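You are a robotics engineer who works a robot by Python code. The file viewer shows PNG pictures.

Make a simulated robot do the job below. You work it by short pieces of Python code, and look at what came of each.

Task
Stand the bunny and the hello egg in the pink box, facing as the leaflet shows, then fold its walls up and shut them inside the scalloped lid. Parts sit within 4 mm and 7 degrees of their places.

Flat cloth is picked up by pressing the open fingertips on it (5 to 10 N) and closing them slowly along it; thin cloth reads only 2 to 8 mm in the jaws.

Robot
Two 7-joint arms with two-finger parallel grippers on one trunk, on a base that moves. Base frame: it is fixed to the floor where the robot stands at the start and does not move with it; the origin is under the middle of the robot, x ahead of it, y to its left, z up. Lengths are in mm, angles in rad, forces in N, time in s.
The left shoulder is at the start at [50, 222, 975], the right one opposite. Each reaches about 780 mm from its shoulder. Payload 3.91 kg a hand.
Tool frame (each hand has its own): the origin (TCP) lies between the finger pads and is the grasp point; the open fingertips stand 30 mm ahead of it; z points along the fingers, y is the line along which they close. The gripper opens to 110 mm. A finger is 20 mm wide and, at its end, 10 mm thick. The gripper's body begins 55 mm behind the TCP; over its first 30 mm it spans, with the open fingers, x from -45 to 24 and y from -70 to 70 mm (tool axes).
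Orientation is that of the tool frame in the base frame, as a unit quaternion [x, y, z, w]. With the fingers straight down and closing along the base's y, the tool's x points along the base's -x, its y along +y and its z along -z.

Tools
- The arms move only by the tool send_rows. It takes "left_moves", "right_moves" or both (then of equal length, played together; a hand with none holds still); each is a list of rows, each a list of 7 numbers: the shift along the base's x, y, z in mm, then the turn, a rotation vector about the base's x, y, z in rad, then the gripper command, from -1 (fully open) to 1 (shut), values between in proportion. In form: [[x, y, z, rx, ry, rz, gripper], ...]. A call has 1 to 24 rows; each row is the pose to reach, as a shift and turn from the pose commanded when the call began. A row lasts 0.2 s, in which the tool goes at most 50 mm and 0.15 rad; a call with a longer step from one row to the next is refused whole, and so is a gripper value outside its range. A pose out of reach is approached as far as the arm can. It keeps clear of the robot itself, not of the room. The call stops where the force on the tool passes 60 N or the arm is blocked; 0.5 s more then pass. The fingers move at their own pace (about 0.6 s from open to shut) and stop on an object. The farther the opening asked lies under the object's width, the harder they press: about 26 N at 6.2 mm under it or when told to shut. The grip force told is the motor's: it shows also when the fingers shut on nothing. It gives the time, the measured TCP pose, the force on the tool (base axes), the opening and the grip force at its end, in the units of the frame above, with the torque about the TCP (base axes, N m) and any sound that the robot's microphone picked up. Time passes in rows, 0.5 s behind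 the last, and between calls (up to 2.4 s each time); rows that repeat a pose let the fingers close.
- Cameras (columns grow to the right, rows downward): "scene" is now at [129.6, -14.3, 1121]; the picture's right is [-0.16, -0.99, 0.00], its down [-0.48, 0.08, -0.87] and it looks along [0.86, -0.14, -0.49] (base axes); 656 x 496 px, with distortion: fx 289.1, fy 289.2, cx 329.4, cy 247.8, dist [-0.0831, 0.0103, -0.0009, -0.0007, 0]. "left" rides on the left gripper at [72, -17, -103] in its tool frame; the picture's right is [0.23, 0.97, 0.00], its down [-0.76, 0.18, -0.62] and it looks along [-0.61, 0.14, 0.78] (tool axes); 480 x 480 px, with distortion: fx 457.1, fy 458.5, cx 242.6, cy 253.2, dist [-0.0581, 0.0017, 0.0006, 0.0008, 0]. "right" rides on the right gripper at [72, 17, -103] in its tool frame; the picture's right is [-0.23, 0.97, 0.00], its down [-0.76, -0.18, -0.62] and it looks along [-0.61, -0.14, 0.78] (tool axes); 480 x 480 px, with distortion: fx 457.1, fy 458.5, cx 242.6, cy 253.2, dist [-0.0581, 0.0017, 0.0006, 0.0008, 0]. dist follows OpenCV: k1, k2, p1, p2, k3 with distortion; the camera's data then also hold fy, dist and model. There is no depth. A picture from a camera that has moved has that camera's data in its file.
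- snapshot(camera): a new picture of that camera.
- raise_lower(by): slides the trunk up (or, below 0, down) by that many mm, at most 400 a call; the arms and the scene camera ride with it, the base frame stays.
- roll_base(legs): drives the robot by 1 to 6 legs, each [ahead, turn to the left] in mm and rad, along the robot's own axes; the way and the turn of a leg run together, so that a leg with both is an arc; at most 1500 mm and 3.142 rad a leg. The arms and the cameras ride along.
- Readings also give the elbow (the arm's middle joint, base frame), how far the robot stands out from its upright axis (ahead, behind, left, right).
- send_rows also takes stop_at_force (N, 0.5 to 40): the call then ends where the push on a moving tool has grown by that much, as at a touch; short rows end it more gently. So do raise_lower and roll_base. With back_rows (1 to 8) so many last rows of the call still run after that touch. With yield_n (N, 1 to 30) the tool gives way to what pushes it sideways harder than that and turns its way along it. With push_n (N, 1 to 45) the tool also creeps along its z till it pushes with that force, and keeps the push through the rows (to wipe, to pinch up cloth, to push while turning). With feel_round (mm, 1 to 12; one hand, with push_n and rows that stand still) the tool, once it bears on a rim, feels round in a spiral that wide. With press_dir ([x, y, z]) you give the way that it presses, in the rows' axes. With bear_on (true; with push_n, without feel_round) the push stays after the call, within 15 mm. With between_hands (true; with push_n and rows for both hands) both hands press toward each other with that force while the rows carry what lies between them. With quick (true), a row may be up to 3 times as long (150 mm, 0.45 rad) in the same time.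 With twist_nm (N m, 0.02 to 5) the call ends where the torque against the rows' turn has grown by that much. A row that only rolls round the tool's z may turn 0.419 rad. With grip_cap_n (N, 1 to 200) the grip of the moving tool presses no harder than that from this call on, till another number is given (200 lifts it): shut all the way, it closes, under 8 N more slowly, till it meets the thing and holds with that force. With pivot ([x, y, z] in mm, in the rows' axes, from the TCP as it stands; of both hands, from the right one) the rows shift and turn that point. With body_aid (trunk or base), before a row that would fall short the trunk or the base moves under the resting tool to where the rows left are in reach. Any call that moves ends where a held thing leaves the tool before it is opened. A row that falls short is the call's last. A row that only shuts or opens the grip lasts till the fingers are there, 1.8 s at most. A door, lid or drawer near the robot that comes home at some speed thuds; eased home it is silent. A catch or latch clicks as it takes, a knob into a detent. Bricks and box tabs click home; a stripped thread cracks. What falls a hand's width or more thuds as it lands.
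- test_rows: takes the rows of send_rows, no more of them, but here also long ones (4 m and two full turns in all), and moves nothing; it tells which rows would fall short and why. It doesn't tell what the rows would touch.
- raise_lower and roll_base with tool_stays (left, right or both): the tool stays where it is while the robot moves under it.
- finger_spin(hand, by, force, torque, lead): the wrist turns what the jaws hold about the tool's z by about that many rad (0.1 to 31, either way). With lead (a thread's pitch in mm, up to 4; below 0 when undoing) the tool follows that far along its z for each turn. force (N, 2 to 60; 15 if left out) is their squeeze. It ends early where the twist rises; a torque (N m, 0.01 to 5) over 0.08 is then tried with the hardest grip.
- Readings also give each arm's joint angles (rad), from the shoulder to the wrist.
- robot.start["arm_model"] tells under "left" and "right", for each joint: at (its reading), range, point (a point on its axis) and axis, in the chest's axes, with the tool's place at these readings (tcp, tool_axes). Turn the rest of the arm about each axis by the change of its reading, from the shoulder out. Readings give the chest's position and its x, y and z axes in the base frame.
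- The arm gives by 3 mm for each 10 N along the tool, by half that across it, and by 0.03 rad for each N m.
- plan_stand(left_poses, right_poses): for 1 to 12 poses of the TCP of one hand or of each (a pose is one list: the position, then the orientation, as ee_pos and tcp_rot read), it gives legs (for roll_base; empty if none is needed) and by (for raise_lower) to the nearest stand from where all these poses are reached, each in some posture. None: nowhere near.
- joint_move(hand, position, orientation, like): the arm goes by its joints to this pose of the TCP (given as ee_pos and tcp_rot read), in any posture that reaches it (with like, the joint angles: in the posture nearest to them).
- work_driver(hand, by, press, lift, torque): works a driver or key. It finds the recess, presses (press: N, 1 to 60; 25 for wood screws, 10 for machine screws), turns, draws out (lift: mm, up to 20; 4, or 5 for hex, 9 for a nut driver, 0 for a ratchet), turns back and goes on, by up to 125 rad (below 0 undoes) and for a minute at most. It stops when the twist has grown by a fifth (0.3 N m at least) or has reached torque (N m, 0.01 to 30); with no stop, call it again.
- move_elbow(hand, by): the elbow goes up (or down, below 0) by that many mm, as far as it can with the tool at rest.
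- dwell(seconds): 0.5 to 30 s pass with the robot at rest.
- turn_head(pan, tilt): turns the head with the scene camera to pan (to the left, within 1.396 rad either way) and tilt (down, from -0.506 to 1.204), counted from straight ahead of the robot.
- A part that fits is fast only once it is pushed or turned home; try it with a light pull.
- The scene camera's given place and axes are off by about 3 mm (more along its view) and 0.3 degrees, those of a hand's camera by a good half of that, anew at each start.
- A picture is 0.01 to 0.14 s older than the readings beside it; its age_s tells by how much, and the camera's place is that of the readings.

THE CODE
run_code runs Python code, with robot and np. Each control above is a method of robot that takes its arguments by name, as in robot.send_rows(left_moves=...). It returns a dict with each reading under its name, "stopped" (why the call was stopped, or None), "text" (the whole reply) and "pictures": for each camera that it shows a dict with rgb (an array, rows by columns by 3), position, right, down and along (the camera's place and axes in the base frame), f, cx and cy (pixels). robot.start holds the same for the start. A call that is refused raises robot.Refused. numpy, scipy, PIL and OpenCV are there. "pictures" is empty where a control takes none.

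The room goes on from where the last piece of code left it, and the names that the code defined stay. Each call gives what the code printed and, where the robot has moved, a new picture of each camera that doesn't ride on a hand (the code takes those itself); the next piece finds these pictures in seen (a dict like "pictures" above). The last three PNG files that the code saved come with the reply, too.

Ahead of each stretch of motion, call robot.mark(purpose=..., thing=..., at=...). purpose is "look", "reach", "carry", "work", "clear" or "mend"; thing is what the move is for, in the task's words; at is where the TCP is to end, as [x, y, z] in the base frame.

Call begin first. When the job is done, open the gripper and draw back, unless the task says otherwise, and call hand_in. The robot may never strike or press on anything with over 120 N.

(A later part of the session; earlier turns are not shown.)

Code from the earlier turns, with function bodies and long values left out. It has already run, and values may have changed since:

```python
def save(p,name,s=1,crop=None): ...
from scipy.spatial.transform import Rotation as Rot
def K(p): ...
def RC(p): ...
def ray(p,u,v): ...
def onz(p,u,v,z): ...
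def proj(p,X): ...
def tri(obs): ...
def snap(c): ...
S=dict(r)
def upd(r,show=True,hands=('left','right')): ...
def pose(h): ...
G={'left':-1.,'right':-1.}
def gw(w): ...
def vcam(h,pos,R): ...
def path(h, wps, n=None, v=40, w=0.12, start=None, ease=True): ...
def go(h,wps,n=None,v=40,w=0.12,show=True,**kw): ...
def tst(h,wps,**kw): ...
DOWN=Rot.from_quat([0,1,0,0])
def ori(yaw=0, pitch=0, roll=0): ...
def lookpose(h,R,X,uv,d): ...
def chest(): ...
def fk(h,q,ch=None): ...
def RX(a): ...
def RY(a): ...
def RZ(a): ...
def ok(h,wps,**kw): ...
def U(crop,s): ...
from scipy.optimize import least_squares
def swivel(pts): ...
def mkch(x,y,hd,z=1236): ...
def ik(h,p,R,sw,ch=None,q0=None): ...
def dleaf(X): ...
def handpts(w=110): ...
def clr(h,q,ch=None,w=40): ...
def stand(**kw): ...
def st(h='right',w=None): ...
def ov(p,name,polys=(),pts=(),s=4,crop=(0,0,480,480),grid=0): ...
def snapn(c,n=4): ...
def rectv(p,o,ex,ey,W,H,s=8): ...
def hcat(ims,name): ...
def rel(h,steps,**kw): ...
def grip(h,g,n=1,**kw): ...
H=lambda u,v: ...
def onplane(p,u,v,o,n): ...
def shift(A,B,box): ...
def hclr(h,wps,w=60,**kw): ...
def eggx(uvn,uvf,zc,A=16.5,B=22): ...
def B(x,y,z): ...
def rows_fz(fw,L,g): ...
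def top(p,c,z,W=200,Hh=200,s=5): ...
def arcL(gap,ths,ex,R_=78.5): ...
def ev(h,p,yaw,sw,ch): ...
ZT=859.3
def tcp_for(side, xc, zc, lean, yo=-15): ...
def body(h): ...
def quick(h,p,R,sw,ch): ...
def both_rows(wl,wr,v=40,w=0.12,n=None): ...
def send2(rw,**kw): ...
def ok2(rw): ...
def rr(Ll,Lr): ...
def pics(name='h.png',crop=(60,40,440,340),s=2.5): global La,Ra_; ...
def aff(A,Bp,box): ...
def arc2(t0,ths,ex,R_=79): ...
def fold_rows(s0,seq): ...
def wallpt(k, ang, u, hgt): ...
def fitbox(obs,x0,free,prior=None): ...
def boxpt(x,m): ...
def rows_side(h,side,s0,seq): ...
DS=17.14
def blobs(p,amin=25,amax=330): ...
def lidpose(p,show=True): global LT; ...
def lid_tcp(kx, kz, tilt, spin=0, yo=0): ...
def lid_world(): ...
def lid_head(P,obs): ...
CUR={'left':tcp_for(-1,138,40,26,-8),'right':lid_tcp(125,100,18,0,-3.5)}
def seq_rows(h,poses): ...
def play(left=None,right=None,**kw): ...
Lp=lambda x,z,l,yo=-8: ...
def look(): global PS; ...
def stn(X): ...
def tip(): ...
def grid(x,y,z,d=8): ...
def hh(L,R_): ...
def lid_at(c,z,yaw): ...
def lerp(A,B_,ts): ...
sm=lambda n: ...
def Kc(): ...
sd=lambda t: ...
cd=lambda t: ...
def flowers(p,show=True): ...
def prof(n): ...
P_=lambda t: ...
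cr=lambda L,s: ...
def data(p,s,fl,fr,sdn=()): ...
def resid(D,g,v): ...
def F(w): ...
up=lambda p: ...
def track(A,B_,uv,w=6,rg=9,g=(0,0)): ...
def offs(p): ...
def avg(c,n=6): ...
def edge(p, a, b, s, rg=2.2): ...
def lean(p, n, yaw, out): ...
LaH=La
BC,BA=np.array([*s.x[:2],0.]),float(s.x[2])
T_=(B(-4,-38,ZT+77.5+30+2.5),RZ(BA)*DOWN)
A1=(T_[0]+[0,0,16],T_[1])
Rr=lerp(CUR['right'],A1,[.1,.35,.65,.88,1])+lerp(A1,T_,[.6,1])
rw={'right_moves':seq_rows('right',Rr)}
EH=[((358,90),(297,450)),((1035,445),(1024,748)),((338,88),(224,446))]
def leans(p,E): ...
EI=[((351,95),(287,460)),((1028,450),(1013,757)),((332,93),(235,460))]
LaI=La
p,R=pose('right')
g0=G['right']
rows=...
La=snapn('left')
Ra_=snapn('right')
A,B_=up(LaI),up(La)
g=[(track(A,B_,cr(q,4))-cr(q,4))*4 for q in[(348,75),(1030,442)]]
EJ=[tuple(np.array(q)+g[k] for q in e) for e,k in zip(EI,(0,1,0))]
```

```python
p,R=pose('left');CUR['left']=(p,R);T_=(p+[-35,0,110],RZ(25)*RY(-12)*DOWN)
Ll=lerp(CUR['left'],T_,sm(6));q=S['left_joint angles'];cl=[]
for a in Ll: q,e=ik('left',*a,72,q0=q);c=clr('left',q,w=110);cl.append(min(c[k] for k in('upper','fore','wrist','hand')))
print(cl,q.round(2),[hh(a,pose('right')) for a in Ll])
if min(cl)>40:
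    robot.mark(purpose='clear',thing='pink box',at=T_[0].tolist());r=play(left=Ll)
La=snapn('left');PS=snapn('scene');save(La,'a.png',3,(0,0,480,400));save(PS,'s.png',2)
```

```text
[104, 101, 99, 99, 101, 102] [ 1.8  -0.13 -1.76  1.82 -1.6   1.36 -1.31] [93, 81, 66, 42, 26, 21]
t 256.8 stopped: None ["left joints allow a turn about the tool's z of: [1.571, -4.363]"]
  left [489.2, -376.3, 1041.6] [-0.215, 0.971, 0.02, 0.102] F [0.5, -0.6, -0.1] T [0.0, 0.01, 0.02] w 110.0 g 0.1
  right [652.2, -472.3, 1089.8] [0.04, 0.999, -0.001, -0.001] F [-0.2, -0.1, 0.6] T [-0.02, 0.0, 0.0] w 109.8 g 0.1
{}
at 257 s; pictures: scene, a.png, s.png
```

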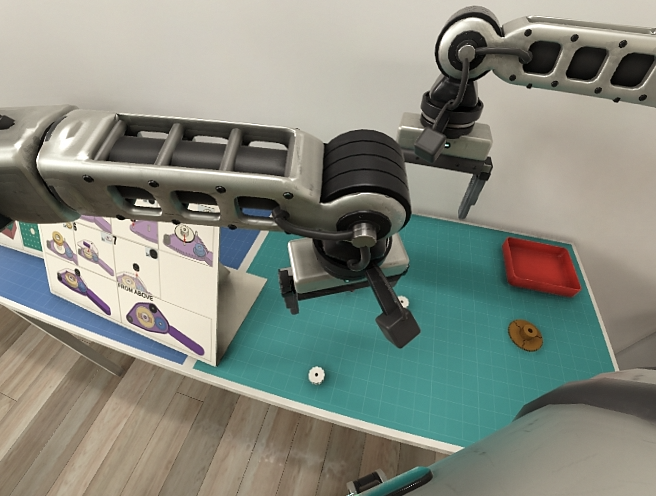

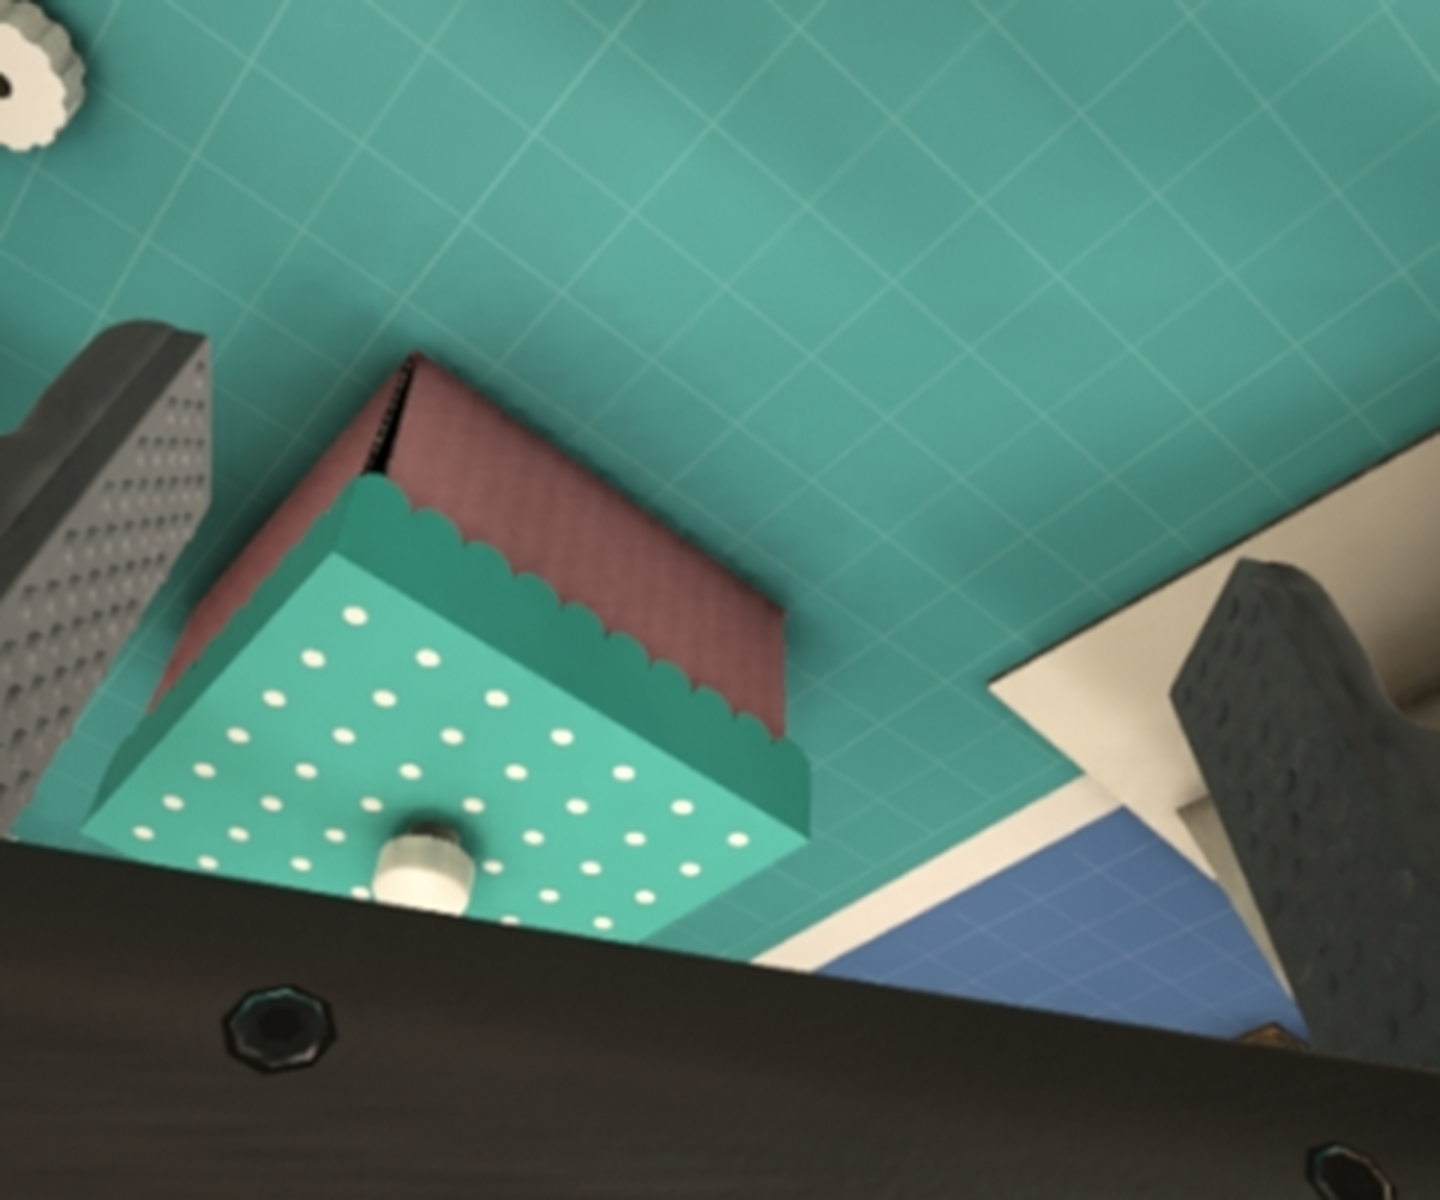

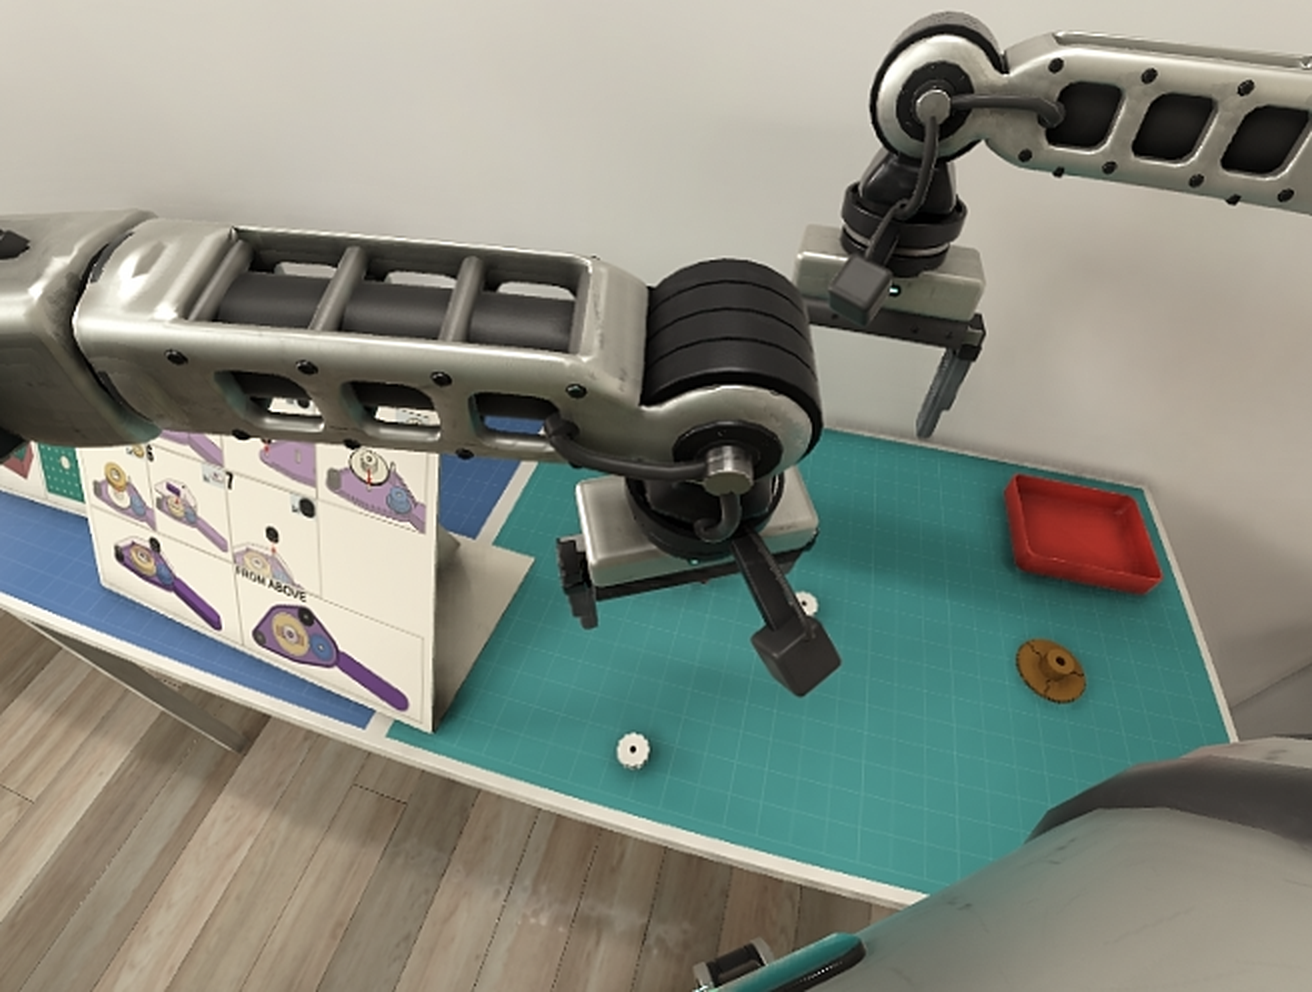

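```python
c3=lambda L:np.array(L,float)/3-0.5
pts={(-3,-3):(355,615),(-3,-2):(428,657),(-3,-1):(497,698),(-3,0):(562,737),(-3,1):(624,773),(-3,2):(682,807),(-3,3):(738,839),(-2,-3):(313,658),(-1,-3):(274,698),(0,-3):(238,735),(1,-3):(205,770),(2,-3):(173,803),(3,-3):(144,833),(-2,3):(690,869),(-1,3):(645,897),(0,3):(602,923),(3,-2):(207,863),(-1,-1):(410,772),(2,-1):(301,864)}
M=np.array([[i*DS,j*DS,0] for i,j in pts]);U=c3(list(pts.values()))
s=least_squares(lambda x:(proj(La,Rot.from_euler('ZYX',x[3:],degrees=True).apply(M)+x[:3])-U).ravel(),[665,-333,937,-5,0,0]);print('lid',s.x.round(1),np.sqrt(np.mean(s.fun**2)).round(2))
Uf=c3([(416,351),(788,611),(195,610)]);Mf=np.array([[-58.5,-58.5,0],[-58.5,58.5,0],[58.5,-58.5,0]])
f=least_squares(lambda x:(proj(La,RZ(x[3]).apply(Mf)+x[:3])-Uf).ravel(),[665,-333,860,-5]);print('floor',f.x.round(1),np.sqrt(np.mean(f.fun**2)).round(2))
```

```text
lid [ 669.8 -332.   936.5   -4.4   -0.1    0. ] 0.11
floor [ 669.6 -332.7  860.4   -4.4] 0.59
at 257 s; pictures: none, as the robot has not moved
```

Request:
hand_in()

```text
Handed in.
```

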